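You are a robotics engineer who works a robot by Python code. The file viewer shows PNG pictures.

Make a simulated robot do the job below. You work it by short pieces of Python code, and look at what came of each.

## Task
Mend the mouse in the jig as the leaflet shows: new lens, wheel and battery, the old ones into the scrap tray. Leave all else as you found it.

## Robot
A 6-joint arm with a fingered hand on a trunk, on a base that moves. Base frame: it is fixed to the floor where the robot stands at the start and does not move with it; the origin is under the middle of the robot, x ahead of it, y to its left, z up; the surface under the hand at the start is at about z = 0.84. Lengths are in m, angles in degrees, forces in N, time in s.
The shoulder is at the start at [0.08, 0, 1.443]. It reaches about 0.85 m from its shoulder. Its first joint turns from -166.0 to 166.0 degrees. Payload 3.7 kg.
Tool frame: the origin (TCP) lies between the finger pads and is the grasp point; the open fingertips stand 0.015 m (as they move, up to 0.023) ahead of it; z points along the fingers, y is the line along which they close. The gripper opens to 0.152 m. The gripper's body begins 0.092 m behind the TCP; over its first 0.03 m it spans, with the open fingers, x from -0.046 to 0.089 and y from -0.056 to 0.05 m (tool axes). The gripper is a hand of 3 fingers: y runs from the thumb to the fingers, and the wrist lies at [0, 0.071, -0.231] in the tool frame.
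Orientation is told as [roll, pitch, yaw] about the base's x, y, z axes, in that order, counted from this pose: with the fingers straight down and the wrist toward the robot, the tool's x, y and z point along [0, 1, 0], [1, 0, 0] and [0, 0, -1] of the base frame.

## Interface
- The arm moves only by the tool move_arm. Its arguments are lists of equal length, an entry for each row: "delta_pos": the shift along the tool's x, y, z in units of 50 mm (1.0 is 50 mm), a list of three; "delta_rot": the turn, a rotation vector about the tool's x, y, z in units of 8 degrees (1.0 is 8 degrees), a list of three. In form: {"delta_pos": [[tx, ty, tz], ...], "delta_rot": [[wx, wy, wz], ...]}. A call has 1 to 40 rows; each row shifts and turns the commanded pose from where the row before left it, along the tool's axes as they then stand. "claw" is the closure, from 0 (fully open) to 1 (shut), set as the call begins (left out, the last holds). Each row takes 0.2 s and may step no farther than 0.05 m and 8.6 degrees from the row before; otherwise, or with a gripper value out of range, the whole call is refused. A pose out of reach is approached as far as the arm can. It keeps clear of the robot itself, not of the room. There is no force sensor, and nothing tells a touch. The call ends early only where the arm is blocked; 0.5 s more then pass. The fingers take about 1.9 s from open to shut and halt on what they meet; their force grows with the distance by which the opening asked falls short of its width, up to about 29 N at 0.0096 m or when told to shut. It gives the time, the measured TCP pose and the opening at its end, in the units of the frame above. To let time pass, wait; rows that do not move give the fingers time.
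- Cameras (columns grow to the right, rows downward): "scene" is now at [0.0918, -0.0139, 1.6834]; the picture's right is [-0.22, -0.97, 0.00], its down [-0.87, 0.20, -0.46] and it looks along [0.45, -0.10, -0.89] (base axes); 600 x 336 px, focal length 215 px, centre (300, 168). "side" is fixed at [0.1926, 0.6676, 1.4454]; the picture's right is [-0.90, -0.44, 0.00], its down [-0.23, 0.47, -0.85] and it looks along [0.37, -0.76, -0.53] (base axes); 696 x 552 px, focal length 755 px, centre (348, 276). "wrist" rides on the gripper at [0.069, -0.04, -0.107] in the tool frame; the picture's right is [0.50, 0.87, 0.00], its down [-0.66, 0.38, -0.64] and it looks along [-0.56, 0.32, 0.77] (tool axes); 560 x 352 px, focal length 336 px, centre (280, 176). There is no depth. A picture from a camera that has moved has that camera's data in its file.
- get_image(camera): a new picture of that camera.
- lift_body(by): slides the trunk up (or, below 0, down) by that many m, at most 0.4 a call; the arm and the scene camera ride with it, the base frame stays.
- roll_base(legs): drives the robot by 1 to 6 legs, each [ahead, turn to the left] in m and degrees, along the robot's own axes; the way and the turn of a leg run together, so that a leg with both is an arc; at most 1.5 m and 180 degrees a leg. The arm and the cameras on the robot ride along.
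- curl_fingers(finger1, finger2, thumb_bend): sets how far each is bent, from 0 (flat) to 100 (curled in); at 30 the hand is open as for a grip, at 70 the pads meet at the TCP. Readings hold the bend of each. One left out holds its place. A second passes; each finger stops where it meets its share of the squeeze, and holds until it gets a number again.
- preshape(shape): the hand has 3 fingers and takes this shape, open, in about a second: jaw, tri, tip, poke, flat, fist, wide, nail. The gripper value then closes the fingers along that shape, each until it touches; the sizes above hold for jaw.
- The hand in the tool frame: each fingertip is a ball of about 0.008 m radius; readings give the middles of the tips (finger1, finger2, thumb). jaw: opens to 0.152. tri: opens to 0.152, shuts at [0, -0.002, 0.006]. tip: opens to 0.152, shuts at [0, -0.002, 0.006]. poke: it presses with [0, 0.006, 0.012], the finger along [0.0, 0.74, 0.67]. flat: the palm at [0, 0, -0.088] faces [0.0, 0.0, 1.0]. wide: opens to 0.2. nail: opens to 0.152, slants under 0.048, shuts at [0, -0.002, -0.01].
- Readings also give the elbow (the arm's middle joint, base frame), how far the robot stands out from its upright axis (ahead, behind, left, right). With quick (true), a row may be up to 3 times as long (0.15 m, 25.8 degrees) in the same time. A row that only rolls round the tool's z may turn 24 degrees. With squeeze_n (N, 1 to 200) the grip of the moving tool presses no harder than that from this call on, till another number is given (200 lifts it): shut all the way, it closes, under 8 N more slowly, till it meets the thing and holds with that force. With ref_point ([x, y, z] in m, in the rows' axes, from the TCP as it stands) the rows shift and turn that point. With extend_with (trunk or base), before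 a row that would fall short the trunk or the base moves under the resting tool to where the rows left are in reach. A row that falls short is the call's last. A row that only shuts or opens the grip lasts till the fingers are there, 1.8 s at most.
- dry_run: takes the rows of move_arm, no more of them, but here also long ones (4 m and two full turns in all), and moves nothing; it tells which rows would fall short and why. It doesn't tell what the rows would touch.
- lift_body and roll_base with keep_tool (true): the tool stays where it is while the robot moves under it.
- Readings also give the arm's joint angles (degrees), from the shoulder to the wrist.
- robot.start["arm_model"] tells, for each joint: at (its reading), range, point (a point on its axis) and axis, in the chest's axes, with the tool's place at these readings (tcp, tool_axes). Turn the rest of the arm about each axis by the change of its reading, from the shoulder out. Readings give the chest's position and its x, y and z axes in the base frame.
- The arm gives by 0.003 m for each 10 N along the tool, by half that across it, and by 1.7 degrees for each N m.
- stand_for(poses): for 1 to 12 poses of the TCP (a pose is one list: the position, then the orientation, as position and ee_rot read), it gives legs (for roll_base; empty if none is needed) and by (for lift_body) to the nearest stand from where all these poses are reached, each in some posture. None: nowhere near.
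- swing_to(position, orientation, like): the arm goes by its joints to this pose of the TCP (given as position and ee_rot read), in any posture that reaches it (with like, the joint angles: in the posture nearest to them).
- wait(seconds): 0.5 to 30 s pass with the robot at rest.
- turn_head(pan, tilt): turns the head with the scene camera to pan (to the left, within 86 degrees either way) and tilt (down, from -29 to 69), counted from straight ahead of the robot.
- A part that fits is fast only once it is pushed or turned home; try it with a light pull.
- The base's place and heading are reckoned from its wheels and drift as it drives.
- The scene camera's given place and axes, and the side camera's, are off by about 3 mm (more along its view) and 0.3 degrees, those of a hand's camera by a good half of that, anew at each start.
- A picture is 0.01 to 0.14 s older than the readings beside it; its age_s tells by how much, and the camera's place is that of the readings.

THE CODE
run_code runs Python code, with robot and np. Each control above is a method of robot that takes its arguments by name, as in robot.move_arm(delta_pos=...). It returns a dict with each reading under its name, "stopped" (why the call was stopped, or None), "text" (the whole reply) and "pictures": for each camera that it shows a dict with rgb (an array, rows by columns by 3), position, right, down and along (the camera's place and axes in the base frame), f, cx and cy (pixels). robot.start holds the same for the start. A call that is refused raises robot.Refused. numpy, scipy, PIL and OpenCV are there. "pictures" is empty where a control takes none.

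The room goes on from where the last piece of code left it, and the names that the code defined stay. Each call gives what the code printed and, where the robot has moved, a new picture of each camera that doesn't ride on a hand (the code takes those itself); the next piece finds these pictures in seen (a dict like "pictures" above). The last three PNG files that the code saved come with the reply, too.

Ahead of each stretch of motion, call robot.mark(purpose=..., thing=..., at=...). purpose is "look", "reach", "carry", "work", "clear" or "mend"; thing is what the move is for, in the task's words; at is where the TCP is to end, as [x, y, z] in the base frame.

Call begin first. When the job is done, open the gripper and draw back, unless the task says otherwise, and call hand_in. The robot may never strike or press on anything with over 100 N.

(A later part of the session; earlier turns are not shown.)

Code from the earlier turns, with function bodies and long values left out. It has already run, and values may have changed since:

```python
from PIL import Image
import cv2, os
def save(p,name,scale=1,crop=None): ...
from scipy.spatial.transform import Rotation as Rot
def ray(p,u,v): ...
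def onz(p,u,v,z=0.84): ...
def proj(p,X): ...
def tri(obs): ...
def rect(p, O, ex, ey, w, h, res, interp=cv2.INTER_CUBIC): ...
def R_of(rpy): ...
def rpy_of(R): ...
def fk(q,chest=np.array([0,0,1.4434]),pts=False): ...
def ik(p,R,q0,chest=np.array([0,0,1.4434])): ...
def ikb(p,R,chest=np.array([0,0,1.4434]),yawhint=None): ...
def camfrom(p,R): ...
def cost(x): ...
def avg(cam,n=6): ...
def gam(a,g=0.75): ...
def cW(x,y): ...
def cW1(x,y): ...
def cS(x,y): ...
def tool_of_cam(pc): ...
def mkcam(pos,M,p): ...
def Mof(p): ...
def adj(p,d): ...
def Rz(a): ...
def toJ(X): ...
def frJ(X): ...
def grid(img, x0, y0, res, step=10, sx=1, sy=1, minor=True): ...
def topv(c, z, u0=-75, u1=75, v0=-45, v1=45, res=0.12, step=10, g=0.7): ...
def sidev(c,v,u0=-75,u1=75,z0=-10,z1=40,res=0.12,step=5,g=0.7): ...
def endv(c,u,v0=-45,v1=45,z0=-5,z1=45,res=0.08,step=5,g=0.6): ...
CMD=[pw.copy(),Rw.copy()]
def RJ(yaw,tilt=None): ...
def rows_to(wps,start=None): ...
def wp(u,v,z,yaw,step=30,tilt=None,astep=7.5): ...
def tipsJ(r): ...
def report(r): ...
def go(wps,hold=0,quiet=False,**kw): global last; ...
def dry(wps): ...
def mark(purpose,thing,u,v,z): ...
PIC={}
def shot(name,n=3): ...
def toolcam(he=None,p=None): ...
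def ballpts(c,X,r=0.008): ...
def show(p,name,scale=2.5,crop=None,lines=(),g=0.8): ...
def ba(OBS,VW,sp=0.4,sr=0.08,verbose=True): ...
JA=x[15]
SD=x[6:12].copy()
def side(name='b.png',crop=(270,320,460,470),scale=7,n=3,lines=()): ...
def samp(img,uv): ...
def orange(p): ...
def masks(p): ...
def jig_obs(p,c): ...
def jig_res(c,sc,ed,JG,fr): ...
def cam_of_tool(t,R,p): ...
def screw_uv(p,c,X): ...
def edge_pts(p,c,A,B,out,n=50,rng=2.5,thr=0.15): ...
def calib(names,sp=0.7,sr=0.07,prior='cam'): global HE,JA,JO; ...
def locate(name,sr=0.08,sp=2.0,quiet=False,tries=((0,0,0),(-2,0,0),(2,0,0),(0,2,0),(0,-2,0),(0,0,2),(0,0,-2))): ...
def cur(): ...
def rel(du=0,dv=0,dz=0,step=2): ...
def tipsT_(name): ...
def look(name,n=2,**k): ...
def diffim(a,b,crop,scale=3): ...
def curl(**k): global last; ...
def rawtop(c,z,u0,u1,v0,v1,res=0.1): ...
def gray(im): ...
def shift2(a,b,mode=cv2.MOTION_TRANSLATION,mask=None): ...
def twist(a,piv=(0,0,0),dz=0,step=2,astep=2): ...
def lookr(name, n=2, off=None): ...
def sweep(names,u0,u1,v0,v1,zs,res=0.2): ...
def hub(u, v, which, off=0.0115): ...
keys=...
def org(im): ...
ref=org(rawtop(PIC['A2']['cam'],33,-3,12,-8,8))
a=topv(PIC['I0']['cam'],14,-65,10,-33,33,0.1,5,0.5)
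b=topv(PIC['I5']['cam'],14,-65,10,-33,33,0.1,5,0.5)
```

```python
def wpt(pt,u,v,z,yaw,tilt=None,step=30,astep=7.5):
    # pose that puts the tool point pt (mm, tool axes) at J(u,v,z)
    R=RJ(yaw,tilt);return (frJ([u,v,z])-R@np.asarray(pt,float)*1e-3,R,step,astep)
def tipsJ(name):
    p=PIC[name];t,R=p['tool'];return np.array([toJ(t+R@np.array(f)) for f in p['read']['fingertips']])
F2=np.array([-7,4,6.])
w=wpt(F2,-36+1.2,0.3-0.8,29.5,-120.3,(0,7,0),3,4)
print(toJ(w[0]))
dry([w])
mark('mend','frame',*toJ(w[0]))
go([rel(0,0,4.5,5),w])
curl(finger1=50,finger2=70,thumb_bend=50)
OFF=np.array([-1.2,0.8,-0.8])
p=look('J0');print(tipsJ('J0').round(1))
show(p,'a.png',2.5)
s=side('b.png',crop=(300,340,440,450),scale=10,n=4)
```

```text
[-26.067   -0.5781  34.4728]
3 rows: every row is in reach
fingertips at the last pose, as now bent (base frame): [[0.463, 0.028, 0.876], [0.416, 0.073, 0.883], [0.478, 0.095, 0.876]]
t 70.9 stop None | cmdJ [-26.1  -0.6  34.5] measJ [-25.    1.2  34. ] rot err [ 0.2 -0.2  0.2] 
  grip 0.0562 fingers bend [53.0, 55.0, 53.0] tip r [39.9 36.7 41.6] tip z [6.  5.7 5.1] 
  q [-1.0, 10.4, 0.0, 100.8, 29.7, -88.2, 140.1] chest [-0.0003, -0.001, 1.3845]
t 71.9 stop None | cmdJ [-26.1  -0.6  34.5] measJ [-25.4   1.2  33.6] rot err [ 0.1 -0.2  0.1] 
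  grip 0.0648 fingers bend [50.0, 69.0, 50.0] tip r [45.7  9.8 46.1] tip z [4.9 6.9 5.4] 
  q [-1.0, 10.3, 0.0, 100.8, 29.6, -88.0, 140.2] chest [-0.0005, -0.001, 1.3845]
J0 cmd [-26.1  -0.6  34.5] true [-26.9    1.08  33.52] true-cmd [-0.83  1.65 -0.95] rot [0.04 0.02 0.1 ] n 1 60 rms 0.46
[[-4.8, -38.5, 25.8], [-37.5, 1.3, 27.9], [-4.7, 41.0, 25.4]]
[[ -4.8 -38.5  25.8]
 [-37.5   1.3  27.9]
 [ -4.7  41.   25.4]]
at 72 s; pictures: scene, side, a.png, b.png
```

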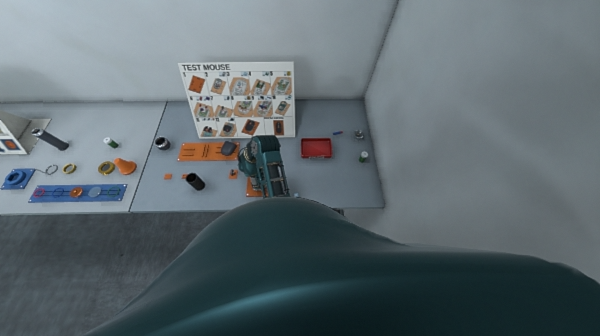

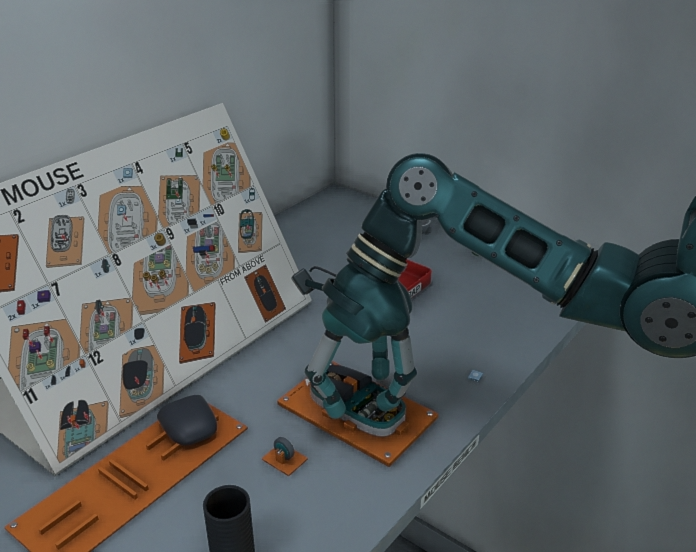

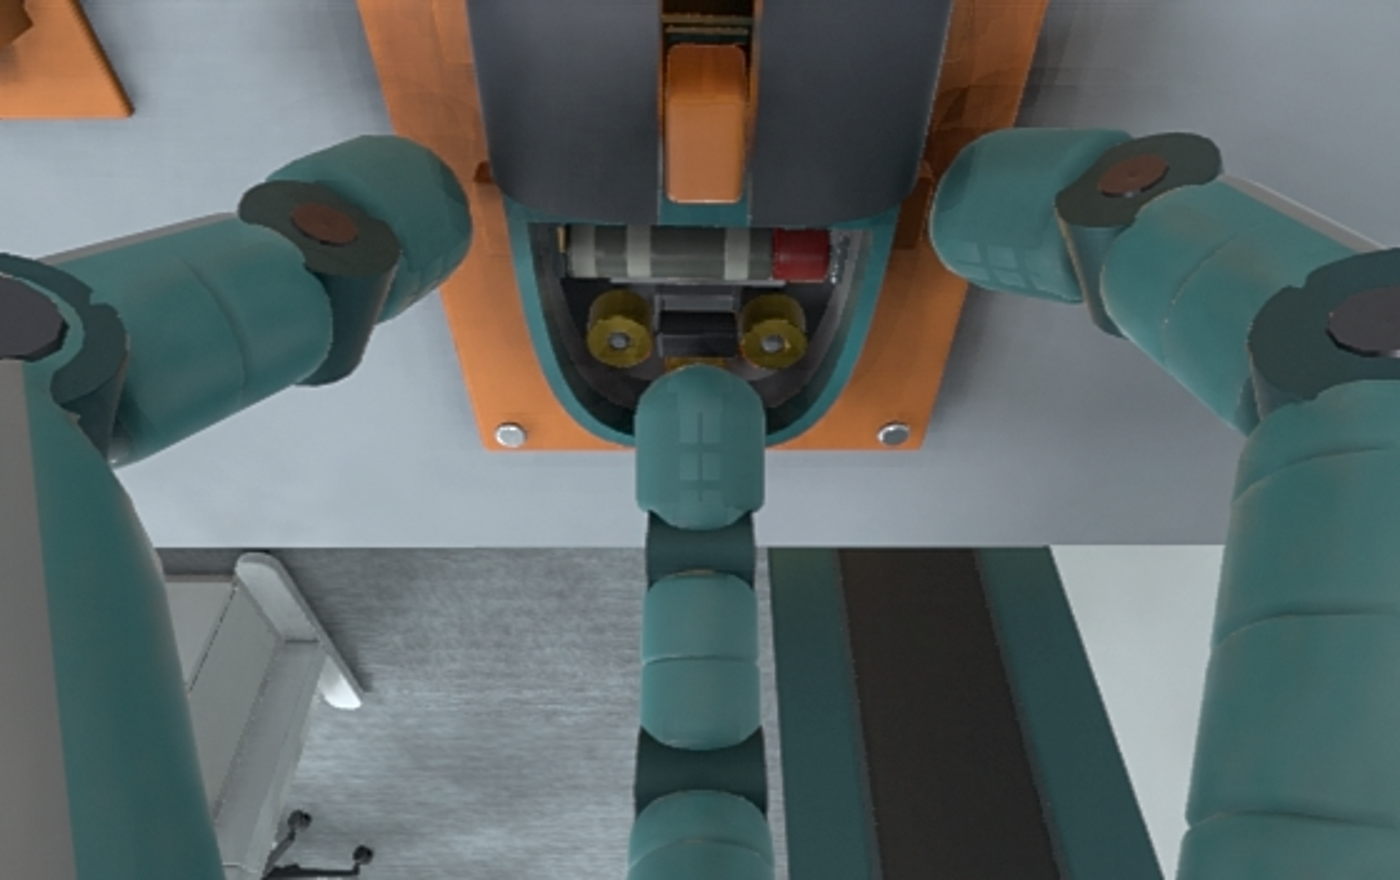

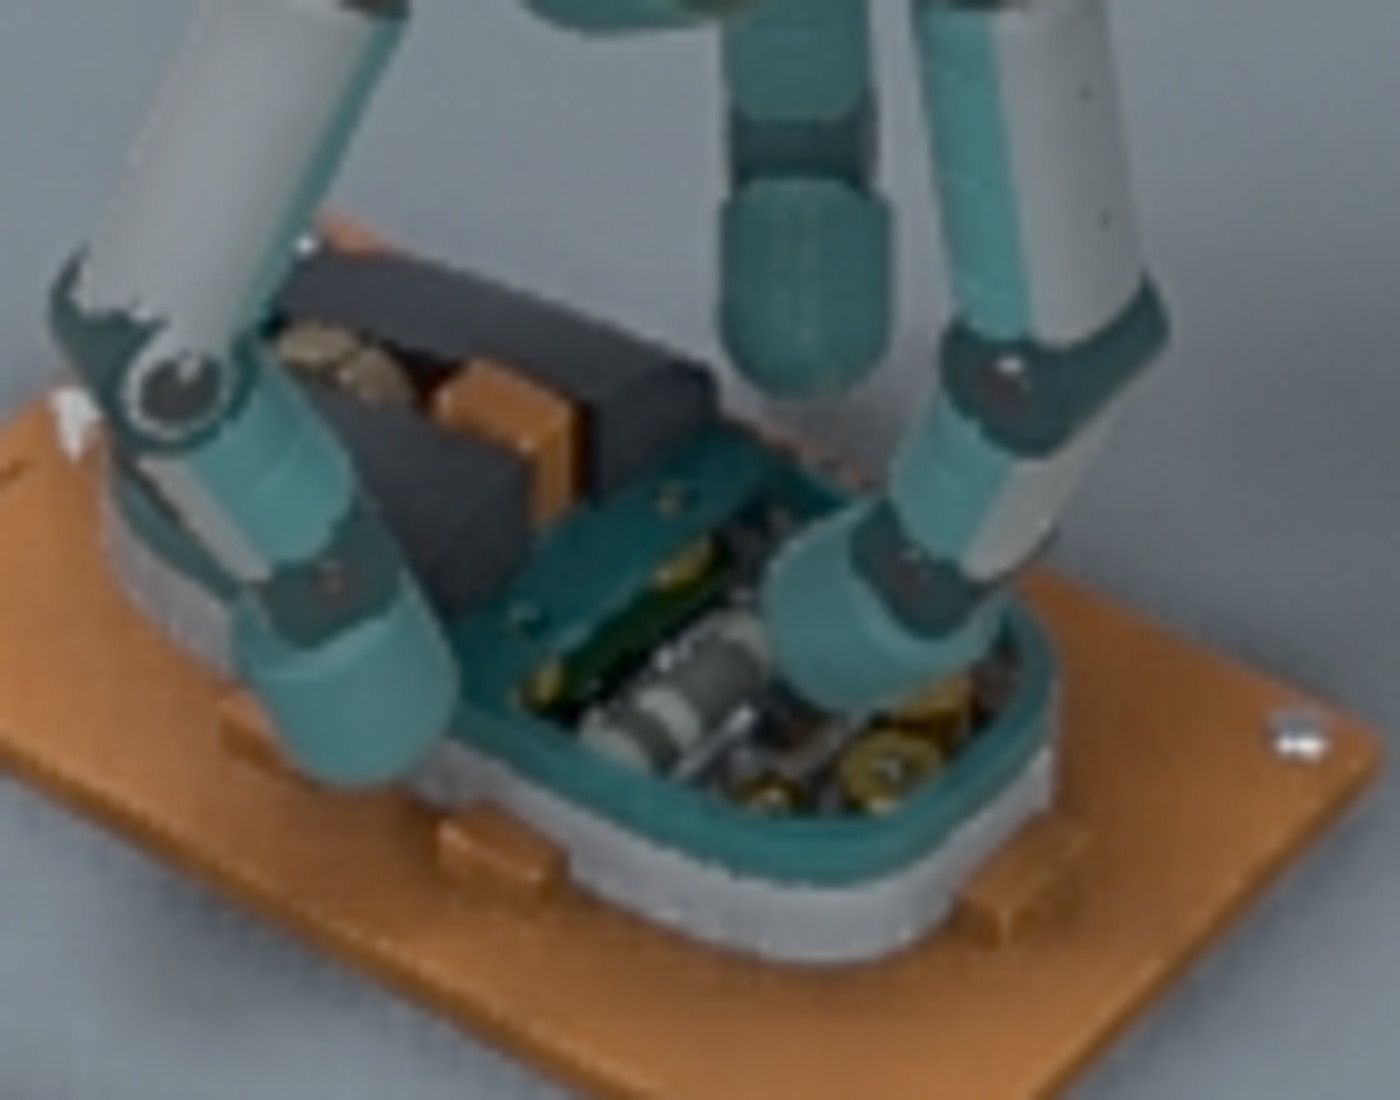

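```python
w=rel(0.3,-0.8,-12,4)
mark('reach','frame',*toJ(w[0]))
go([rel(0.3,-0.8,-5,5),w])
OFF=np.array([-0.8,1.2,1.5])
p=look('J1');print(tipsJ('J1').round(1))
c=p['cam'];t,R=p['tool']
show(p,'a.png',4,(110,20,450,240),[(ballpts(c,t+R@np.array(f)),(255,255,0)) for f in p['read']['fingertips']],0.6)
s=side('b.png',crop=(300,340,440,450),scale=10,n=4)
```

```text
t 73.1 stop None | cmdJ [-25.8  -1.4  22.5] measJ [-25.8   0.7  29.6] rot err [ 0.4 -0.2  0.2] 
  grip 0.0648 fingers bend [50.0, 71.0, 50.0] tip r [45.7  6.3 46.1] tip z [4.9 5.  5.4] 
  q [-0.9, 10.3, 0.0, 99.5, 29.8, -87.0, 139.5] chest [-0.0034, 0.0006, 1.3849]
J1 cmd [-25.8  -1.4  22.5] true [-26.57   2.82  24.68] true-cmd [-0.8  4.2  2.2] rot [ 0.   -0.02  0.05] n 0 20 rms 0.25
[[-4.5, -36.8, 17.0], [-33.4, 3.0, 20.5], [-4.3, 42.7, 16.5]]
[[ -4.5 -36.8  17. ]
 [-33.4   3.   20.5]
 [ -4.3  42.7  16.5]]
at 73 s; pictures: scene, side, a.png, b.png
```

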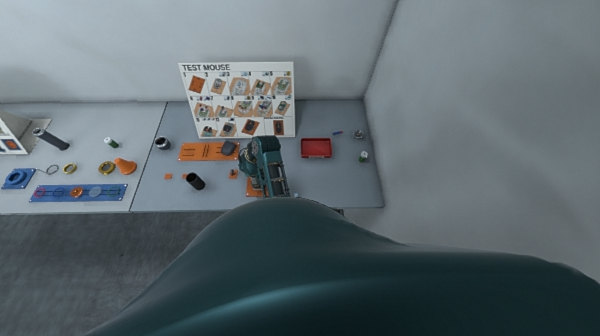

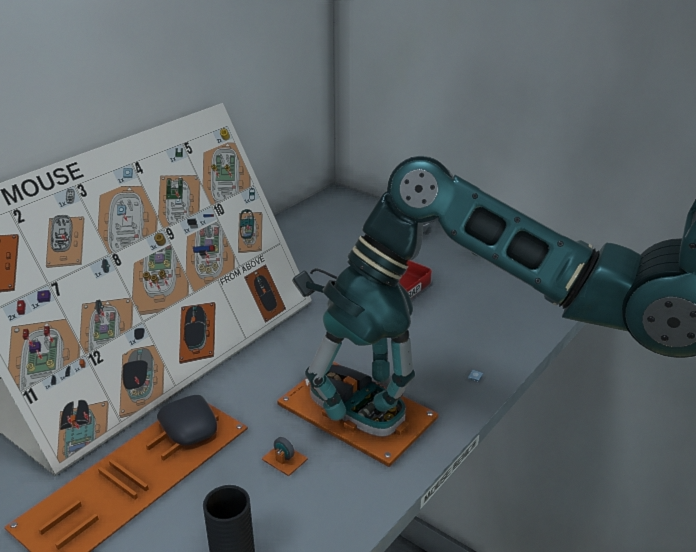

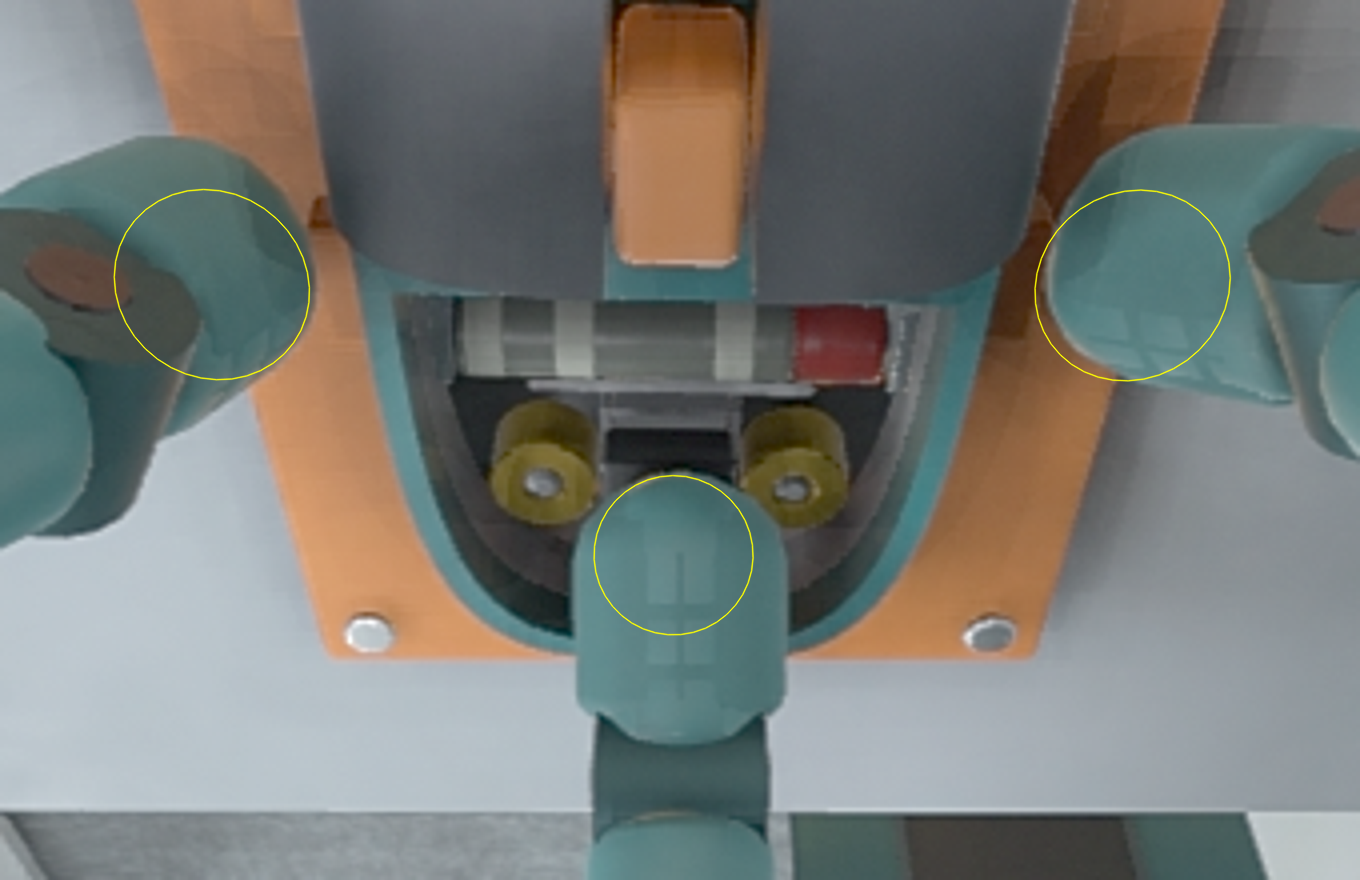

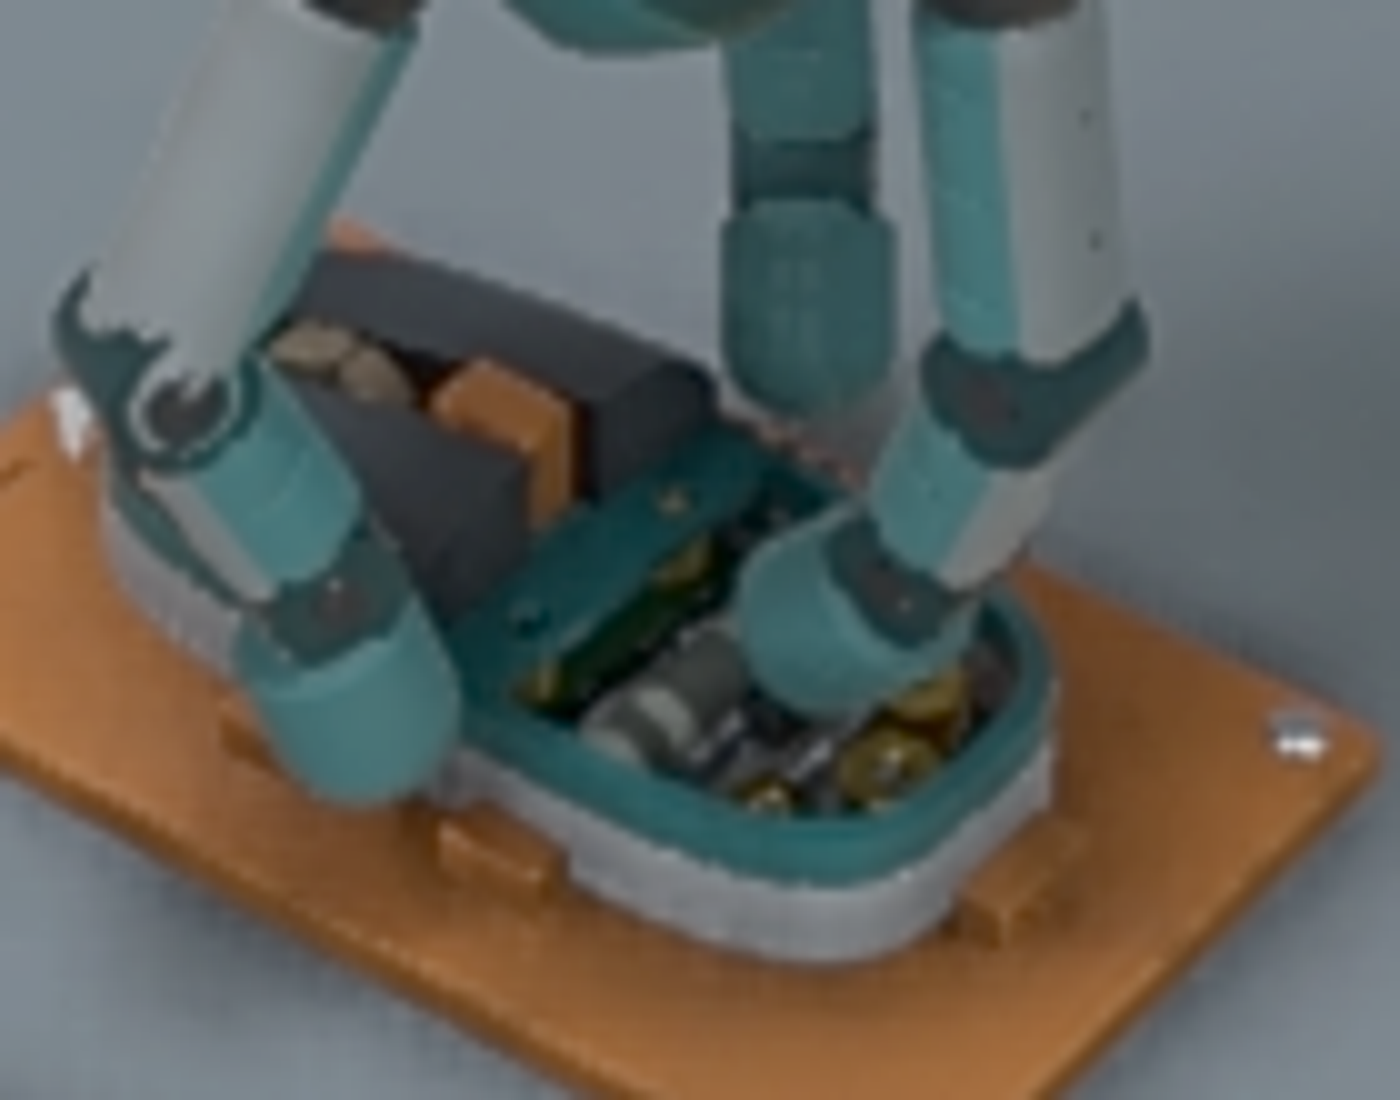

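```python
OFF=np.array([0,1.5,7.]);locate('J1',sr=0.2);print(tipsJ('J1').round(1))
p=PIC['J1'];c=p['cam'];t,R=p['tool']
s=adj(avg('side',8),SD);PIC['sJ1']=s
def box(c,u0,u1,v0,v1,z): return proj(c,frJ([[u0,v0,z],[u1,v0,z],[u1,v1,z],[u0,v1,z],[u0,v0,z]]))
L=[(ballpts(s,t+R@np.array(f)),(255,255,0)) for f in p['read']['fingertips']]
show(s,'b.png',14,(340,375,420,440),L,0.55)
show(p,'a.png',7,(190,70,370,210),[(ballpts(c,t+R@np.array(f)),(255,255,0)) for f in p['read']['fingertips']],0.5)
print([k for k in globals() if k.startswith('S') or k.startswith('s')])
print(toJ(s['position']))
```

```text
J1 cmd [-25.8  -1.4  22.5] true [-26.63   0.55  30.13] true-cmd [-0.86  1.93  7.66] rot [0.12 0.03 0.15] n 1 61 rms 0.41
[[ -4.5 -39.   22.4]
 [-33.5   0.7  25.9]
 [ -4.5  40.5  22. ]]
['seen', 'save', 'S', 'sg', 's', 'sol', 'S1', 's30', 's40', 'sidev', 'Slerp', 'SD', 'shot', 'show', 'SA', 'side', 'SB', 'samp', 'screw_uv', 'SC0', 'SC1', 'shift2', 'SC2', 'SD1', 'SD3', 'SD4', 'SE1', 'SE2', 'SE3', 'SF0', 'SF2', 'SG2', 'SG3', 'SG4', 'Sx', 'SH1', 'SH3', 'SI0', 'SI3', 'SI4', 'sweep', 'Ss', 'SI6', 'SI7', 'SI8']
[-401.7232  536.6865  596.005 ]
at 73 s; pictures: b.png, a.png
```

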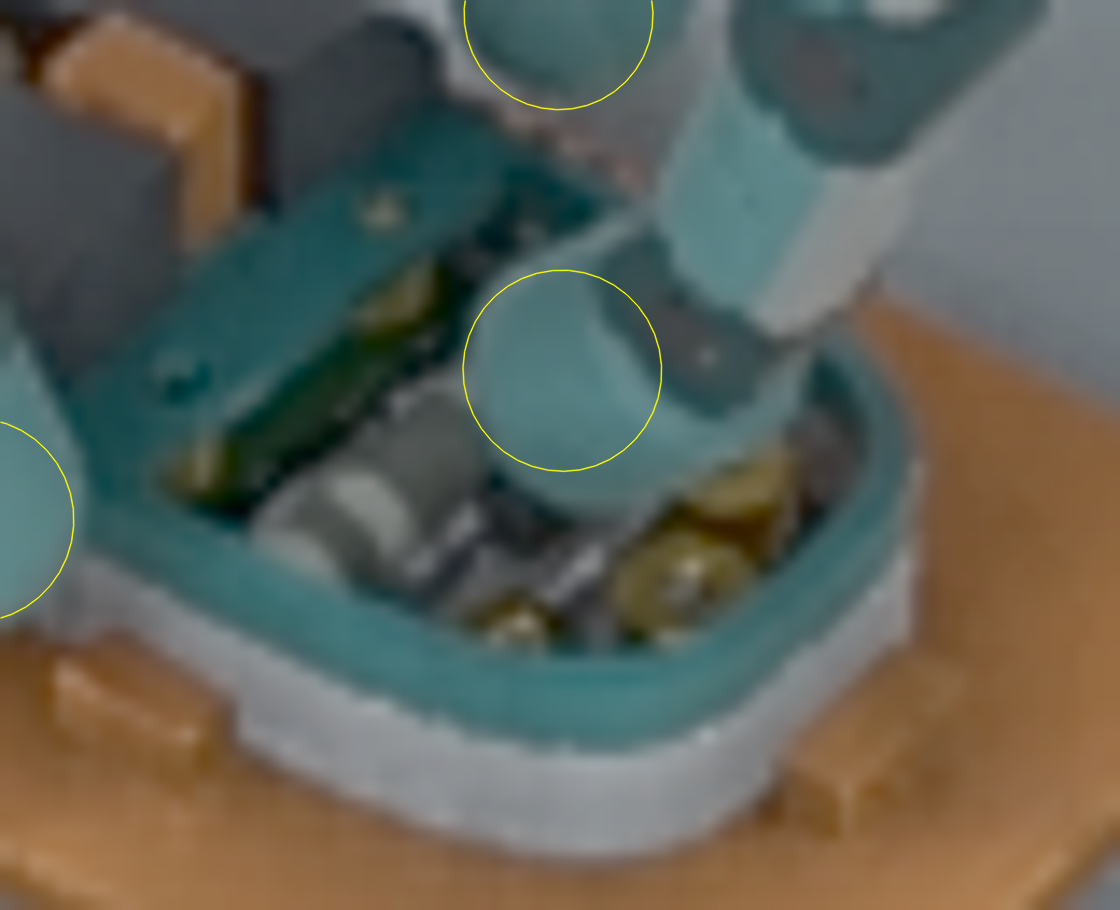

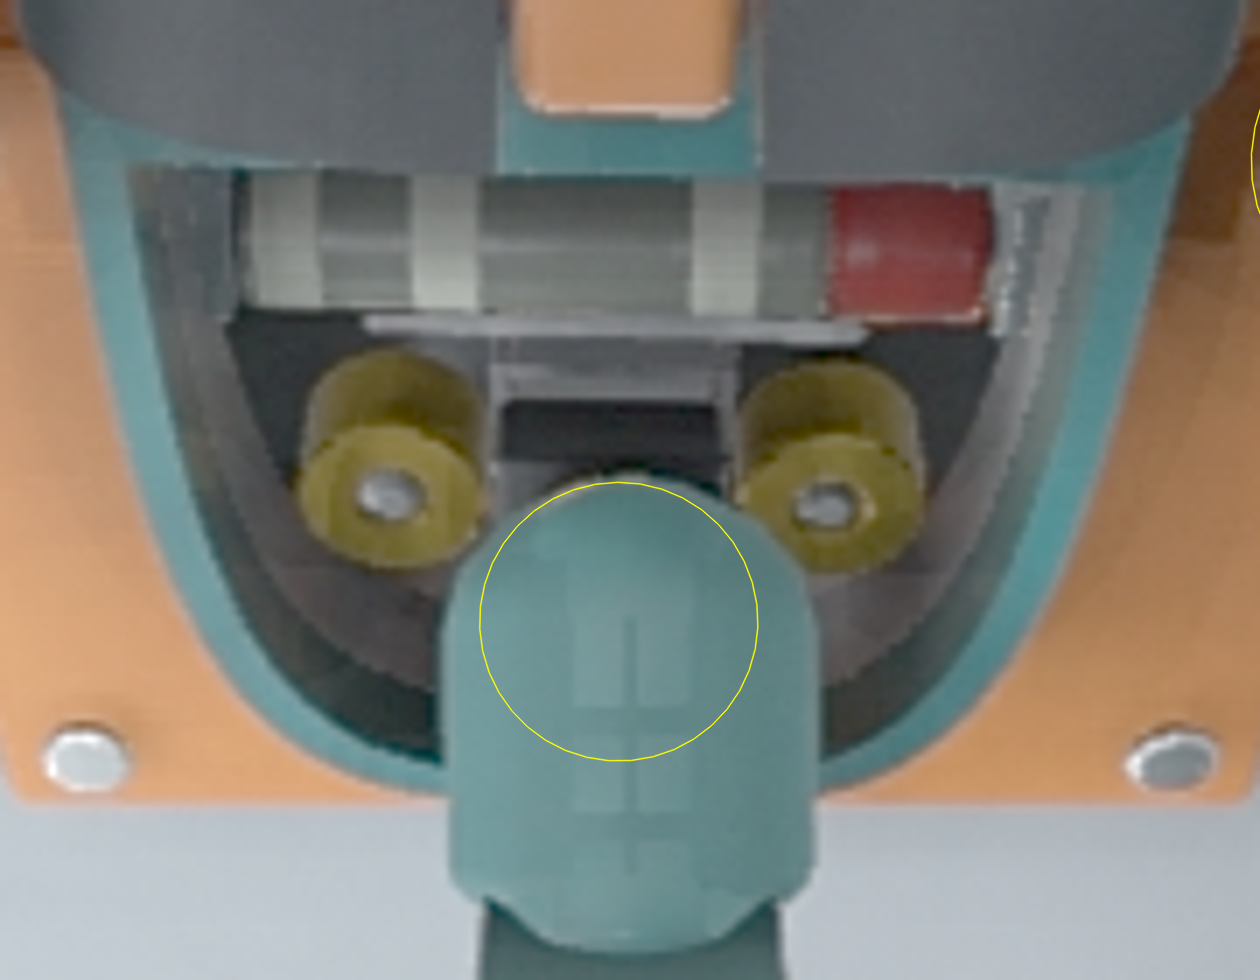

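```python
def rock(deg,piv,off,n,axis=(0,1,0),extra=(0,0,0)):
    # turn the hand about a true J point; off = true-cmd offset (mm) which is kept
    out=[];c=frJ(np.array(piv,float)-np.array(off,float))
    for i in range(1,n+1):
        Q=Rot.from_rotvec(Rz(JA)@np.array(axis,float)*np.radians(deg*i/n)).as_matrix()
        out.append((c+Q@(CMD[0]-c)+Rz(JA)@np.array(extra,float)*1e-3*i/n,Q@CMD[1],30,8))
    return out
W_=rock(13,(-35,0.5,15.8),(-0.86,1.93,7.66),4,extra=(-0.7,0,0.5))
print([toJ(w[0]).round(1) for w in W_])
dry(W_)
mark('reach','frame',*toJ(W_[-1][0]))
go(W_)
OFF=np.array([-0.3,1.9,7.])
p=look('J2',sr=0.2);print(tipsJ('J2').round(1))
c=p['cam'];t,R=p['tool']
show(p,'a.png',4,(110,20,450,240),[(ballpts(c,t+R@np.array(f)),(255,255,0)) for f in p['read']['fingertips']],0.6)
s=side('b.png',crop=(300,340,440,450),scale=10,n=4)
```

```text
[array([-25.1,  -1.4,  22.1]), array([-24.5,  -1.4,  21.7]), array([-24. ,  -1.4,  21.2]), array([-23.5,  -1.4,  20.7])]
4 rows: every row is in reach
fingertips at the last pose, as now bent (base frame): [[0.466, 0.02, 0.857], [0.446, 0.066, 0.867], [0.482, 0.099, 0.857]]
t 74.6 stop None | cmdJ [-23.5  -1.4  20.7] measJ [-21.2   0.5  28.9] rot err [0.1 0.3 0.1] 
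  grip 0.0648 fingers bend [50.0, 70.0, 50.0] tip r [45.7  8.6 46.1] tip z [4.9 7.3 5.4] 
  q [0.8, 19.8, 0.0, 84.5, 32.7, -93.9, 142.8] chest [-0.0028, -0.0001, 1.3853]
J2 cmd [-23.5  -1.4  20.7] true [-22.28   0.48  28.6 ] true-cmd [1.18 1.86 7.88] rot [ 0.01  0.18 -0.04] n 0 48 rms 0.4
[[-2.6, -39.2, 16.1], [-32.8, -0.3, 24.7], [-2.4, 40.4, 15.6]]
[[ -2.6 -39.2  16.1]
 [-32.8  -0.3  24.7]
 [ -2.4  40.4  15.6]]
at 75 s; pictures: scene, side, a.png, b.png
```

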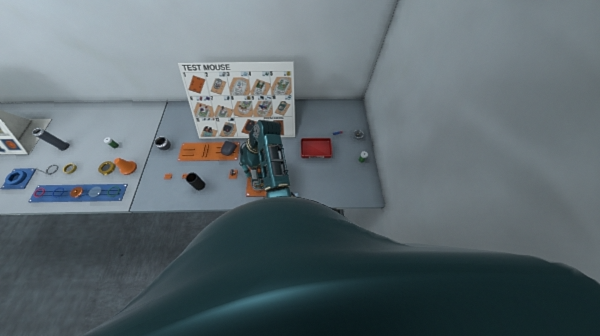

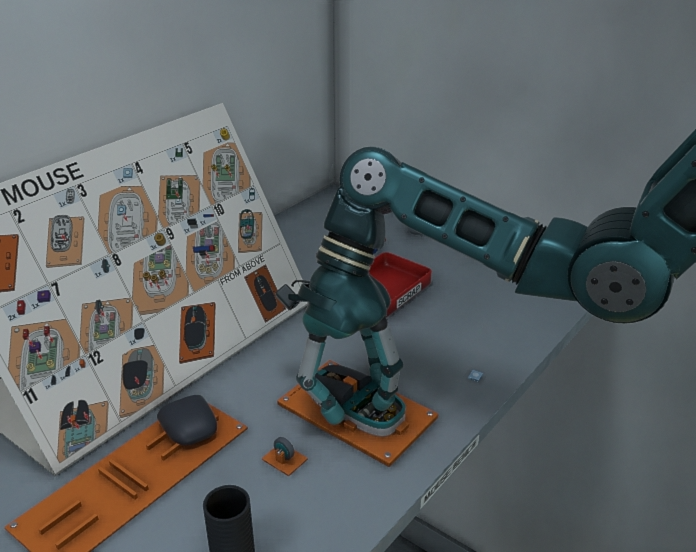

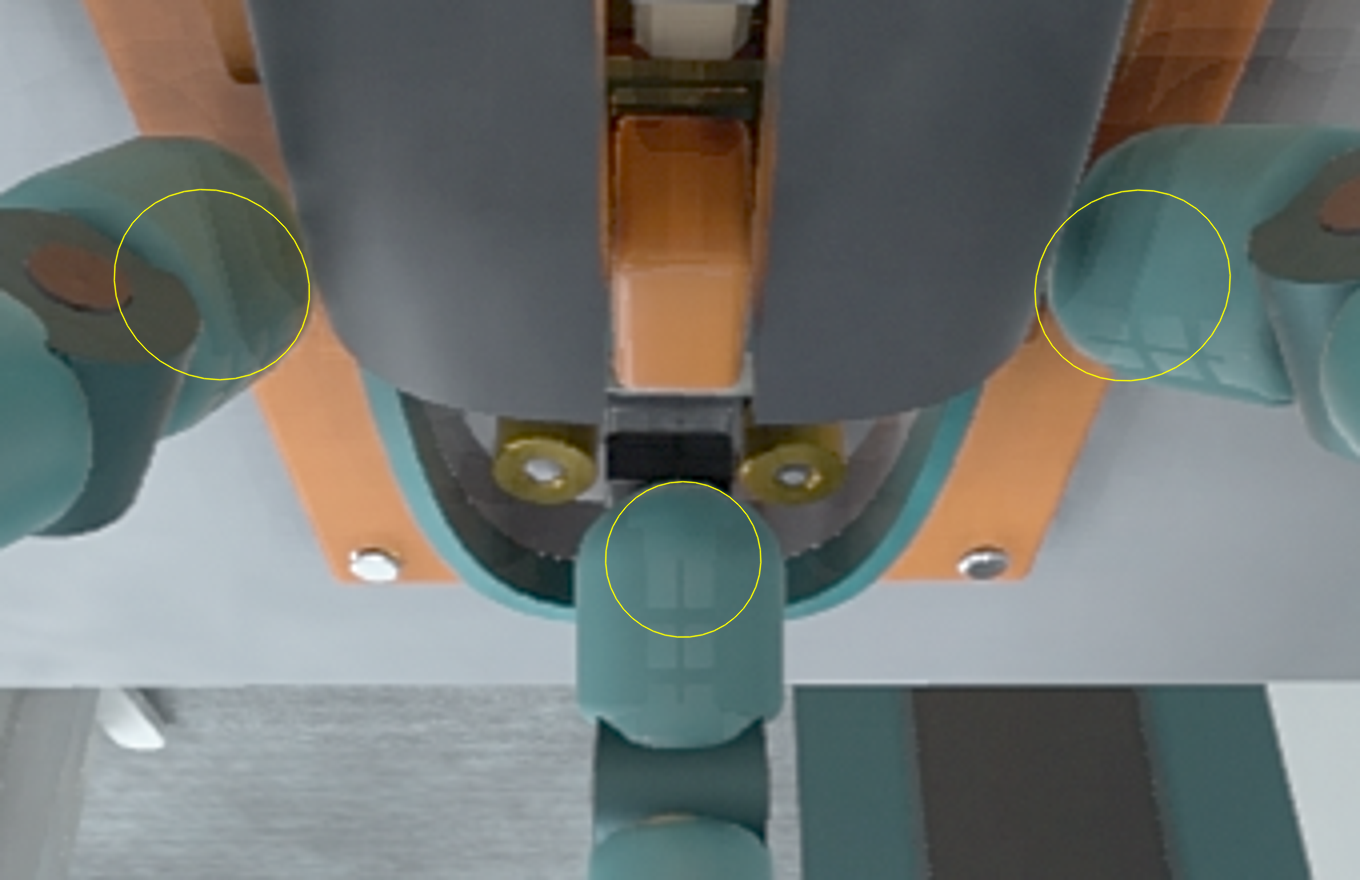

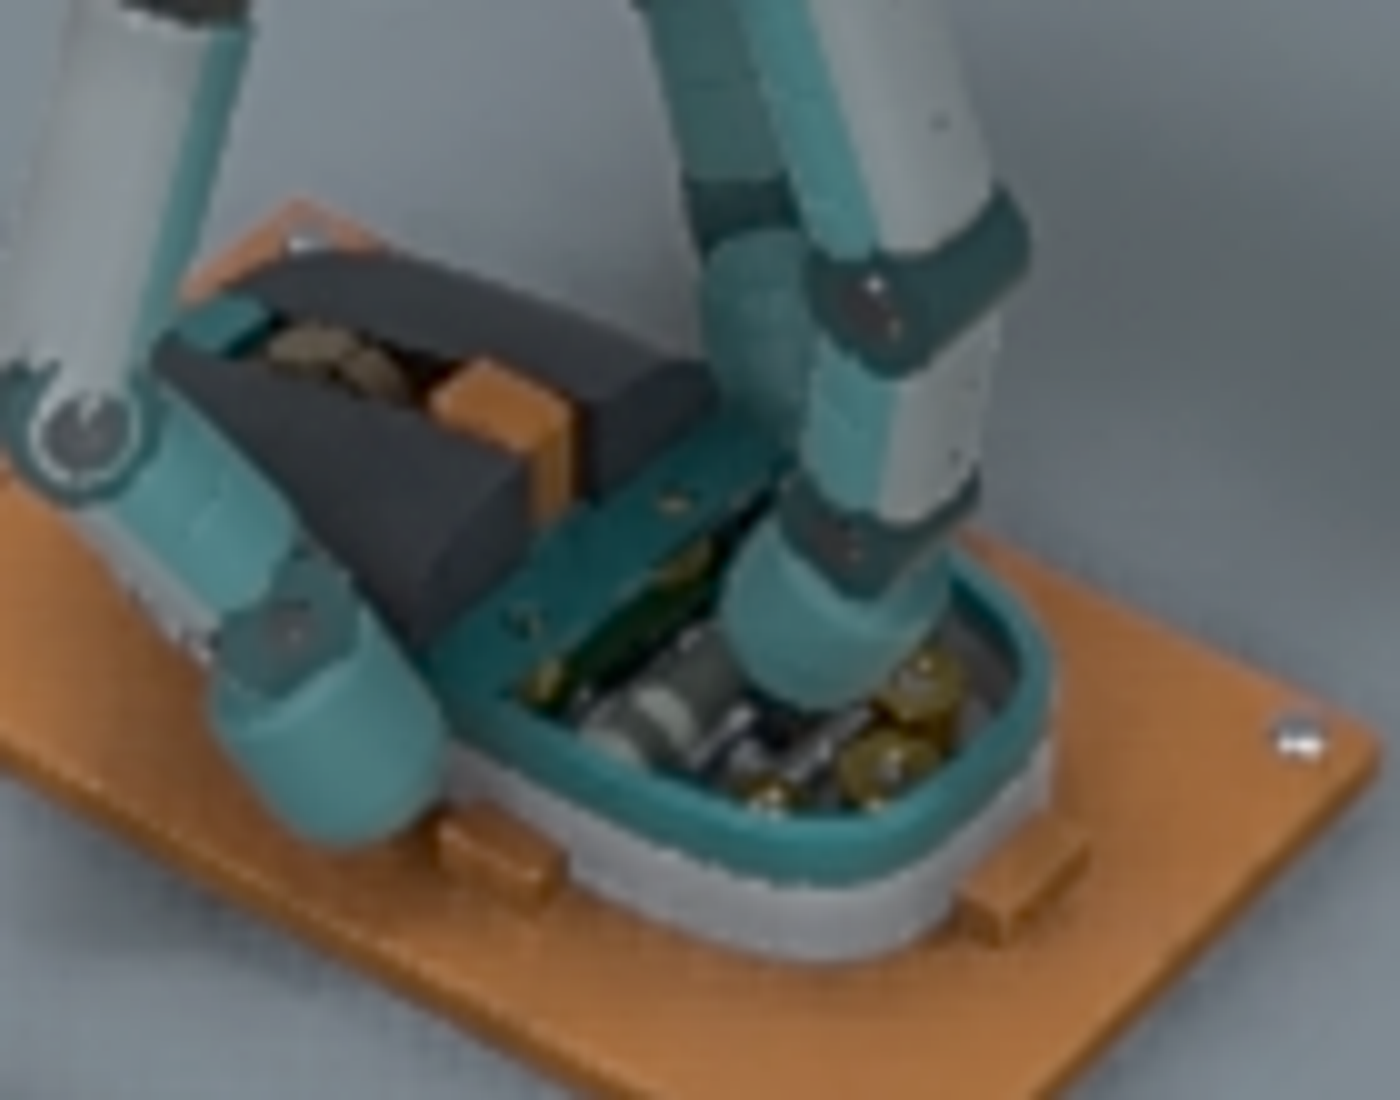

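```python
mark('work','frame',-24.5,-1.4,21.6)
curl(finger1=54.5,thumb_bend=54.5)
p=look('J3',sr=0.2);print(tipsJ('J3').round(1))
W_=rock(-7,(-34,0.5,15.8),(1.18,1.86,7.88),4,extra=(0.5,0,0))
go(W_)
OFF=np.array([0.4,1.9,7.])
p=look('J4',sr=0.2);print(tipsJ('J4').round(1))
a=show(PIC['J3'],None,2.5,(110,0,450,240),(),0.6);b=show(PIC['J4'],None,2.5,(110,0,450,240),(),0.6)
Image.fromarray(np.hstack([a,b])).save('a.png')
s=side('b.png',crop=(300,340,440,450),scale=10,n=4)
```

```text
t 75.9 stop None | cmdJ [-23.5  -1.4  20.7] measJ [-21.8  -0.2  29.3] rot err [0.2 0.4 0.2] 
  grip 0.0541 fingers bend [53.0, 70.0, 54.0] tip r [40.4  7.  39.5] tip z [7.2 7.  6.4] 
  q [0.8, 19.9, 0.0, 84.4, 32.9, -94.0, 142.7] chest [-0.0035, -0.0009, 1.385]
J3 cmd [-23.5  -1.4  20.7] true [-22.88   0.67  29.13] true-cmd [0.58 2.05 8.41] rot [0.05 0.31 0.09] n 0 41 rms 0.24
[[-6.5, -34.4, 15.4], [-31.8, -0.4, 25.0], [-6.3, 34.7, 16.2]]
[[ -6.5 -34.4  15.4]
 [-31.8  -0.4  25. ]
 [ -6.3  34.7  16.2]]
t 77.2 stop None | cmdJ [-24.6  -1.4  22.1] measJ [-24.2   0.2  26.1] rot err [0.1 0.1 0. ] 
  grip 0.0538 fingers bend [53.0, 73.0, 53.0] tip r [39.8  0.4 38.5] tip z [5.8 4.9 5.4] 
  q [0.0, 14.5, 0.0, 92.9, 31.2, -90.3, 141.0] chest [-0.0009, 0.0008, 1.3842]
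J4 cmd [-24.6  -1.4  22.1] true [-25.3    0.97  25.93] true-cmd [-0.7   2.35  3.88] rot [0.08 0.12 0.06] n 0 49 rms 0.26
[[-7.4, -33.6, 15.8], [-26.8, 0.9, 21.3], [-7.7, 34.3, 16.3]]
[[ -7.4 -33.6  15.8]
 [-26.8   0.9  21.3]
 [ -7.7  34.3  16.3]]
at 77 s; pictures: scene, side, a.png, b.png
```

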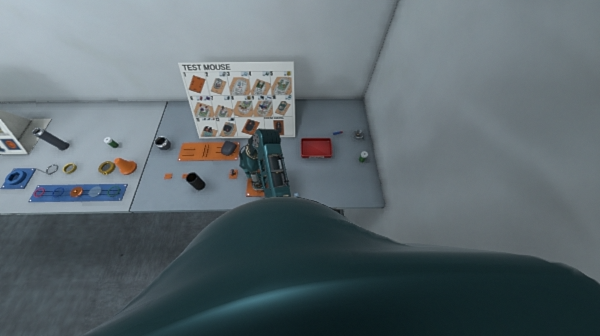

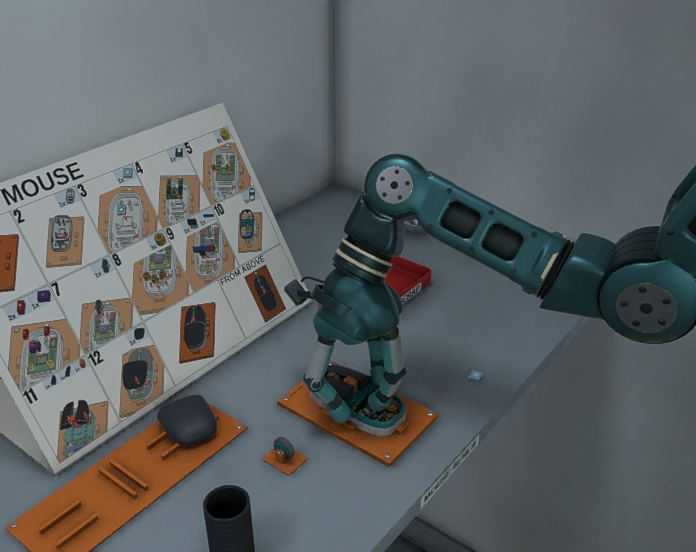

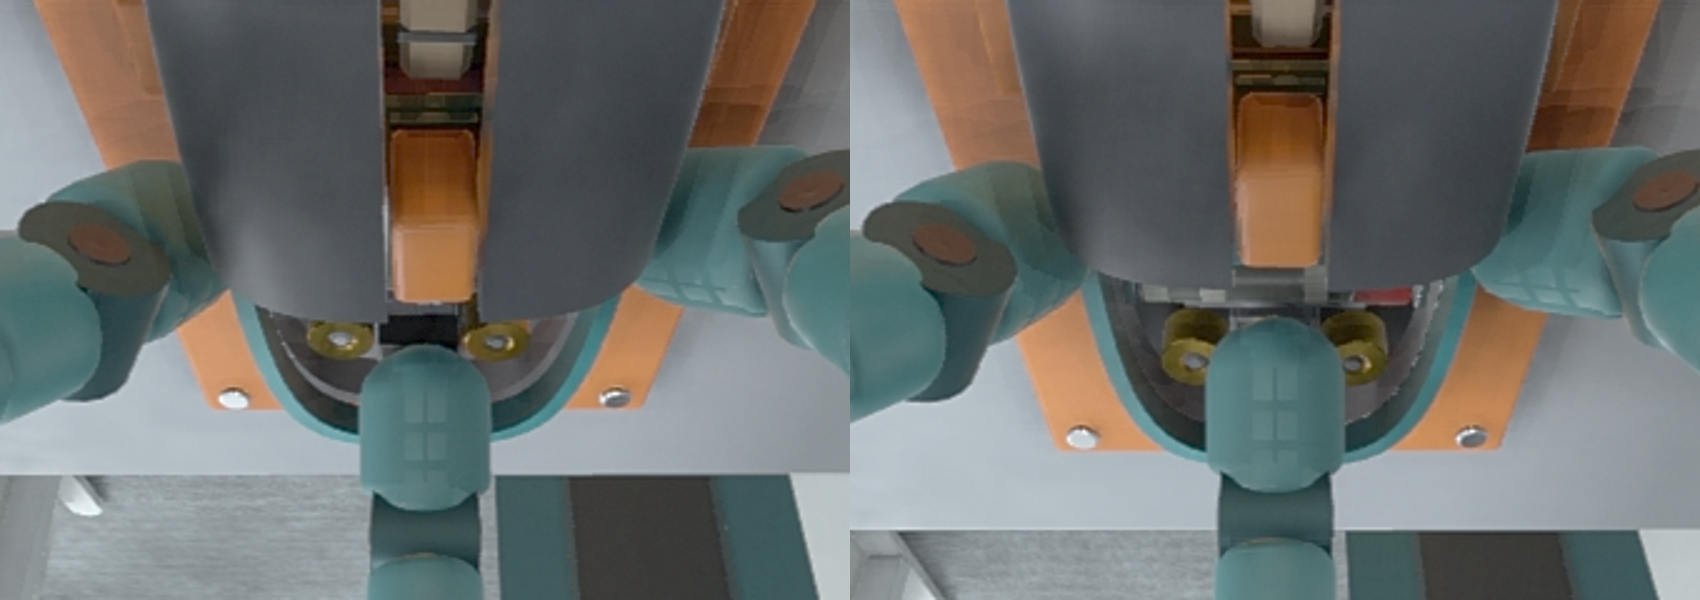

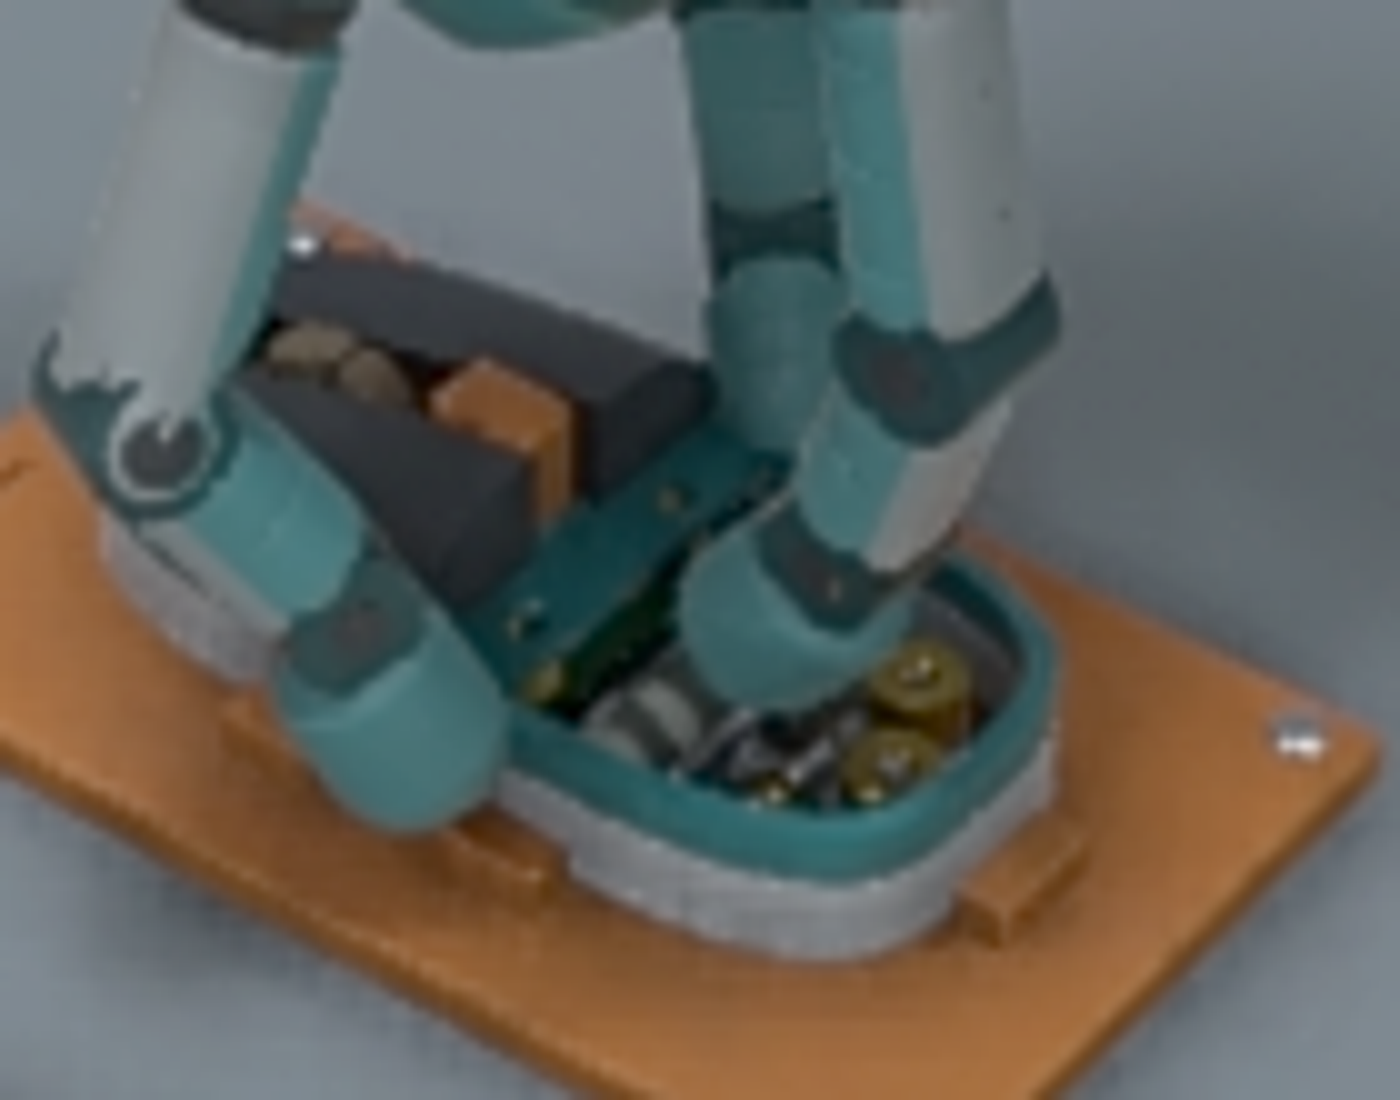

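```python
W_=rock(-9,(-29.3,0.8,21.8),(-0.7,2.35,3.88),4,extra=(0,-0.3,0))
print([toJ(w[0]).round(1) for w in W_])
mark('work','frame',*toJ(W_[-1][0]))
go(W_)
OFF=np.array([-1,2.2,3.])
p=look('J5',sr=0.2);print(tipsJ('J5').round(1))
a=show(PIC['J4'],None,2.5,(110,0,450,240),(),0.6);b=show(PIC['J5'],None,2.5,(110,0,450,240),(),0.6)
Image.fromarray(np.hstack([a,b])).save('a.png')
s=side('b.png',crop=(300,340,440,450),scale=10,n=4)
```

```text
[array([-24.8,  -1.5,  22.2]), array([-24.9,  -1.5,  22.4]), array([-25.1,  -1.6,  22.5]), array([-25.3,  -1.7,  22.6])]
t 78.5 stop None | cmdJ [-25.3  -1.7  22.6] measJ [-25.   -1.1  24.2] rot err [0.2 0.1 0.2] 
  grip 0.0552 fingers bend [53.0, 74.0, 51.0] tip r [41.1  0.9 39.4] tip z [4.  2.6 4.4] 
  q [-1.2, 8.1, 0.0, 101.3, 29.2, -84.2, 137.9] chest [-0.0008, 0.0016, 1.3843]
J5 cmd [-25.3  -1.7  22.6] true [-25.25  -0.18  23.94] true-cmd [0.05 1.5  1.31] rot [0.05 0.   0.21] n 1 61 rms 0.5
[[-5.6, -36.1, 18.5], [-24.8, -0.8, 21.3], [-5.9, 33.9, 18.2]]
[[ -5.6 -36.1  18.5]
 [-24.8  -0.8  21.3]
 [ -5.9  33.9  18.2]]
at 79 s; pictures: scene, side, a.png, b.png
```

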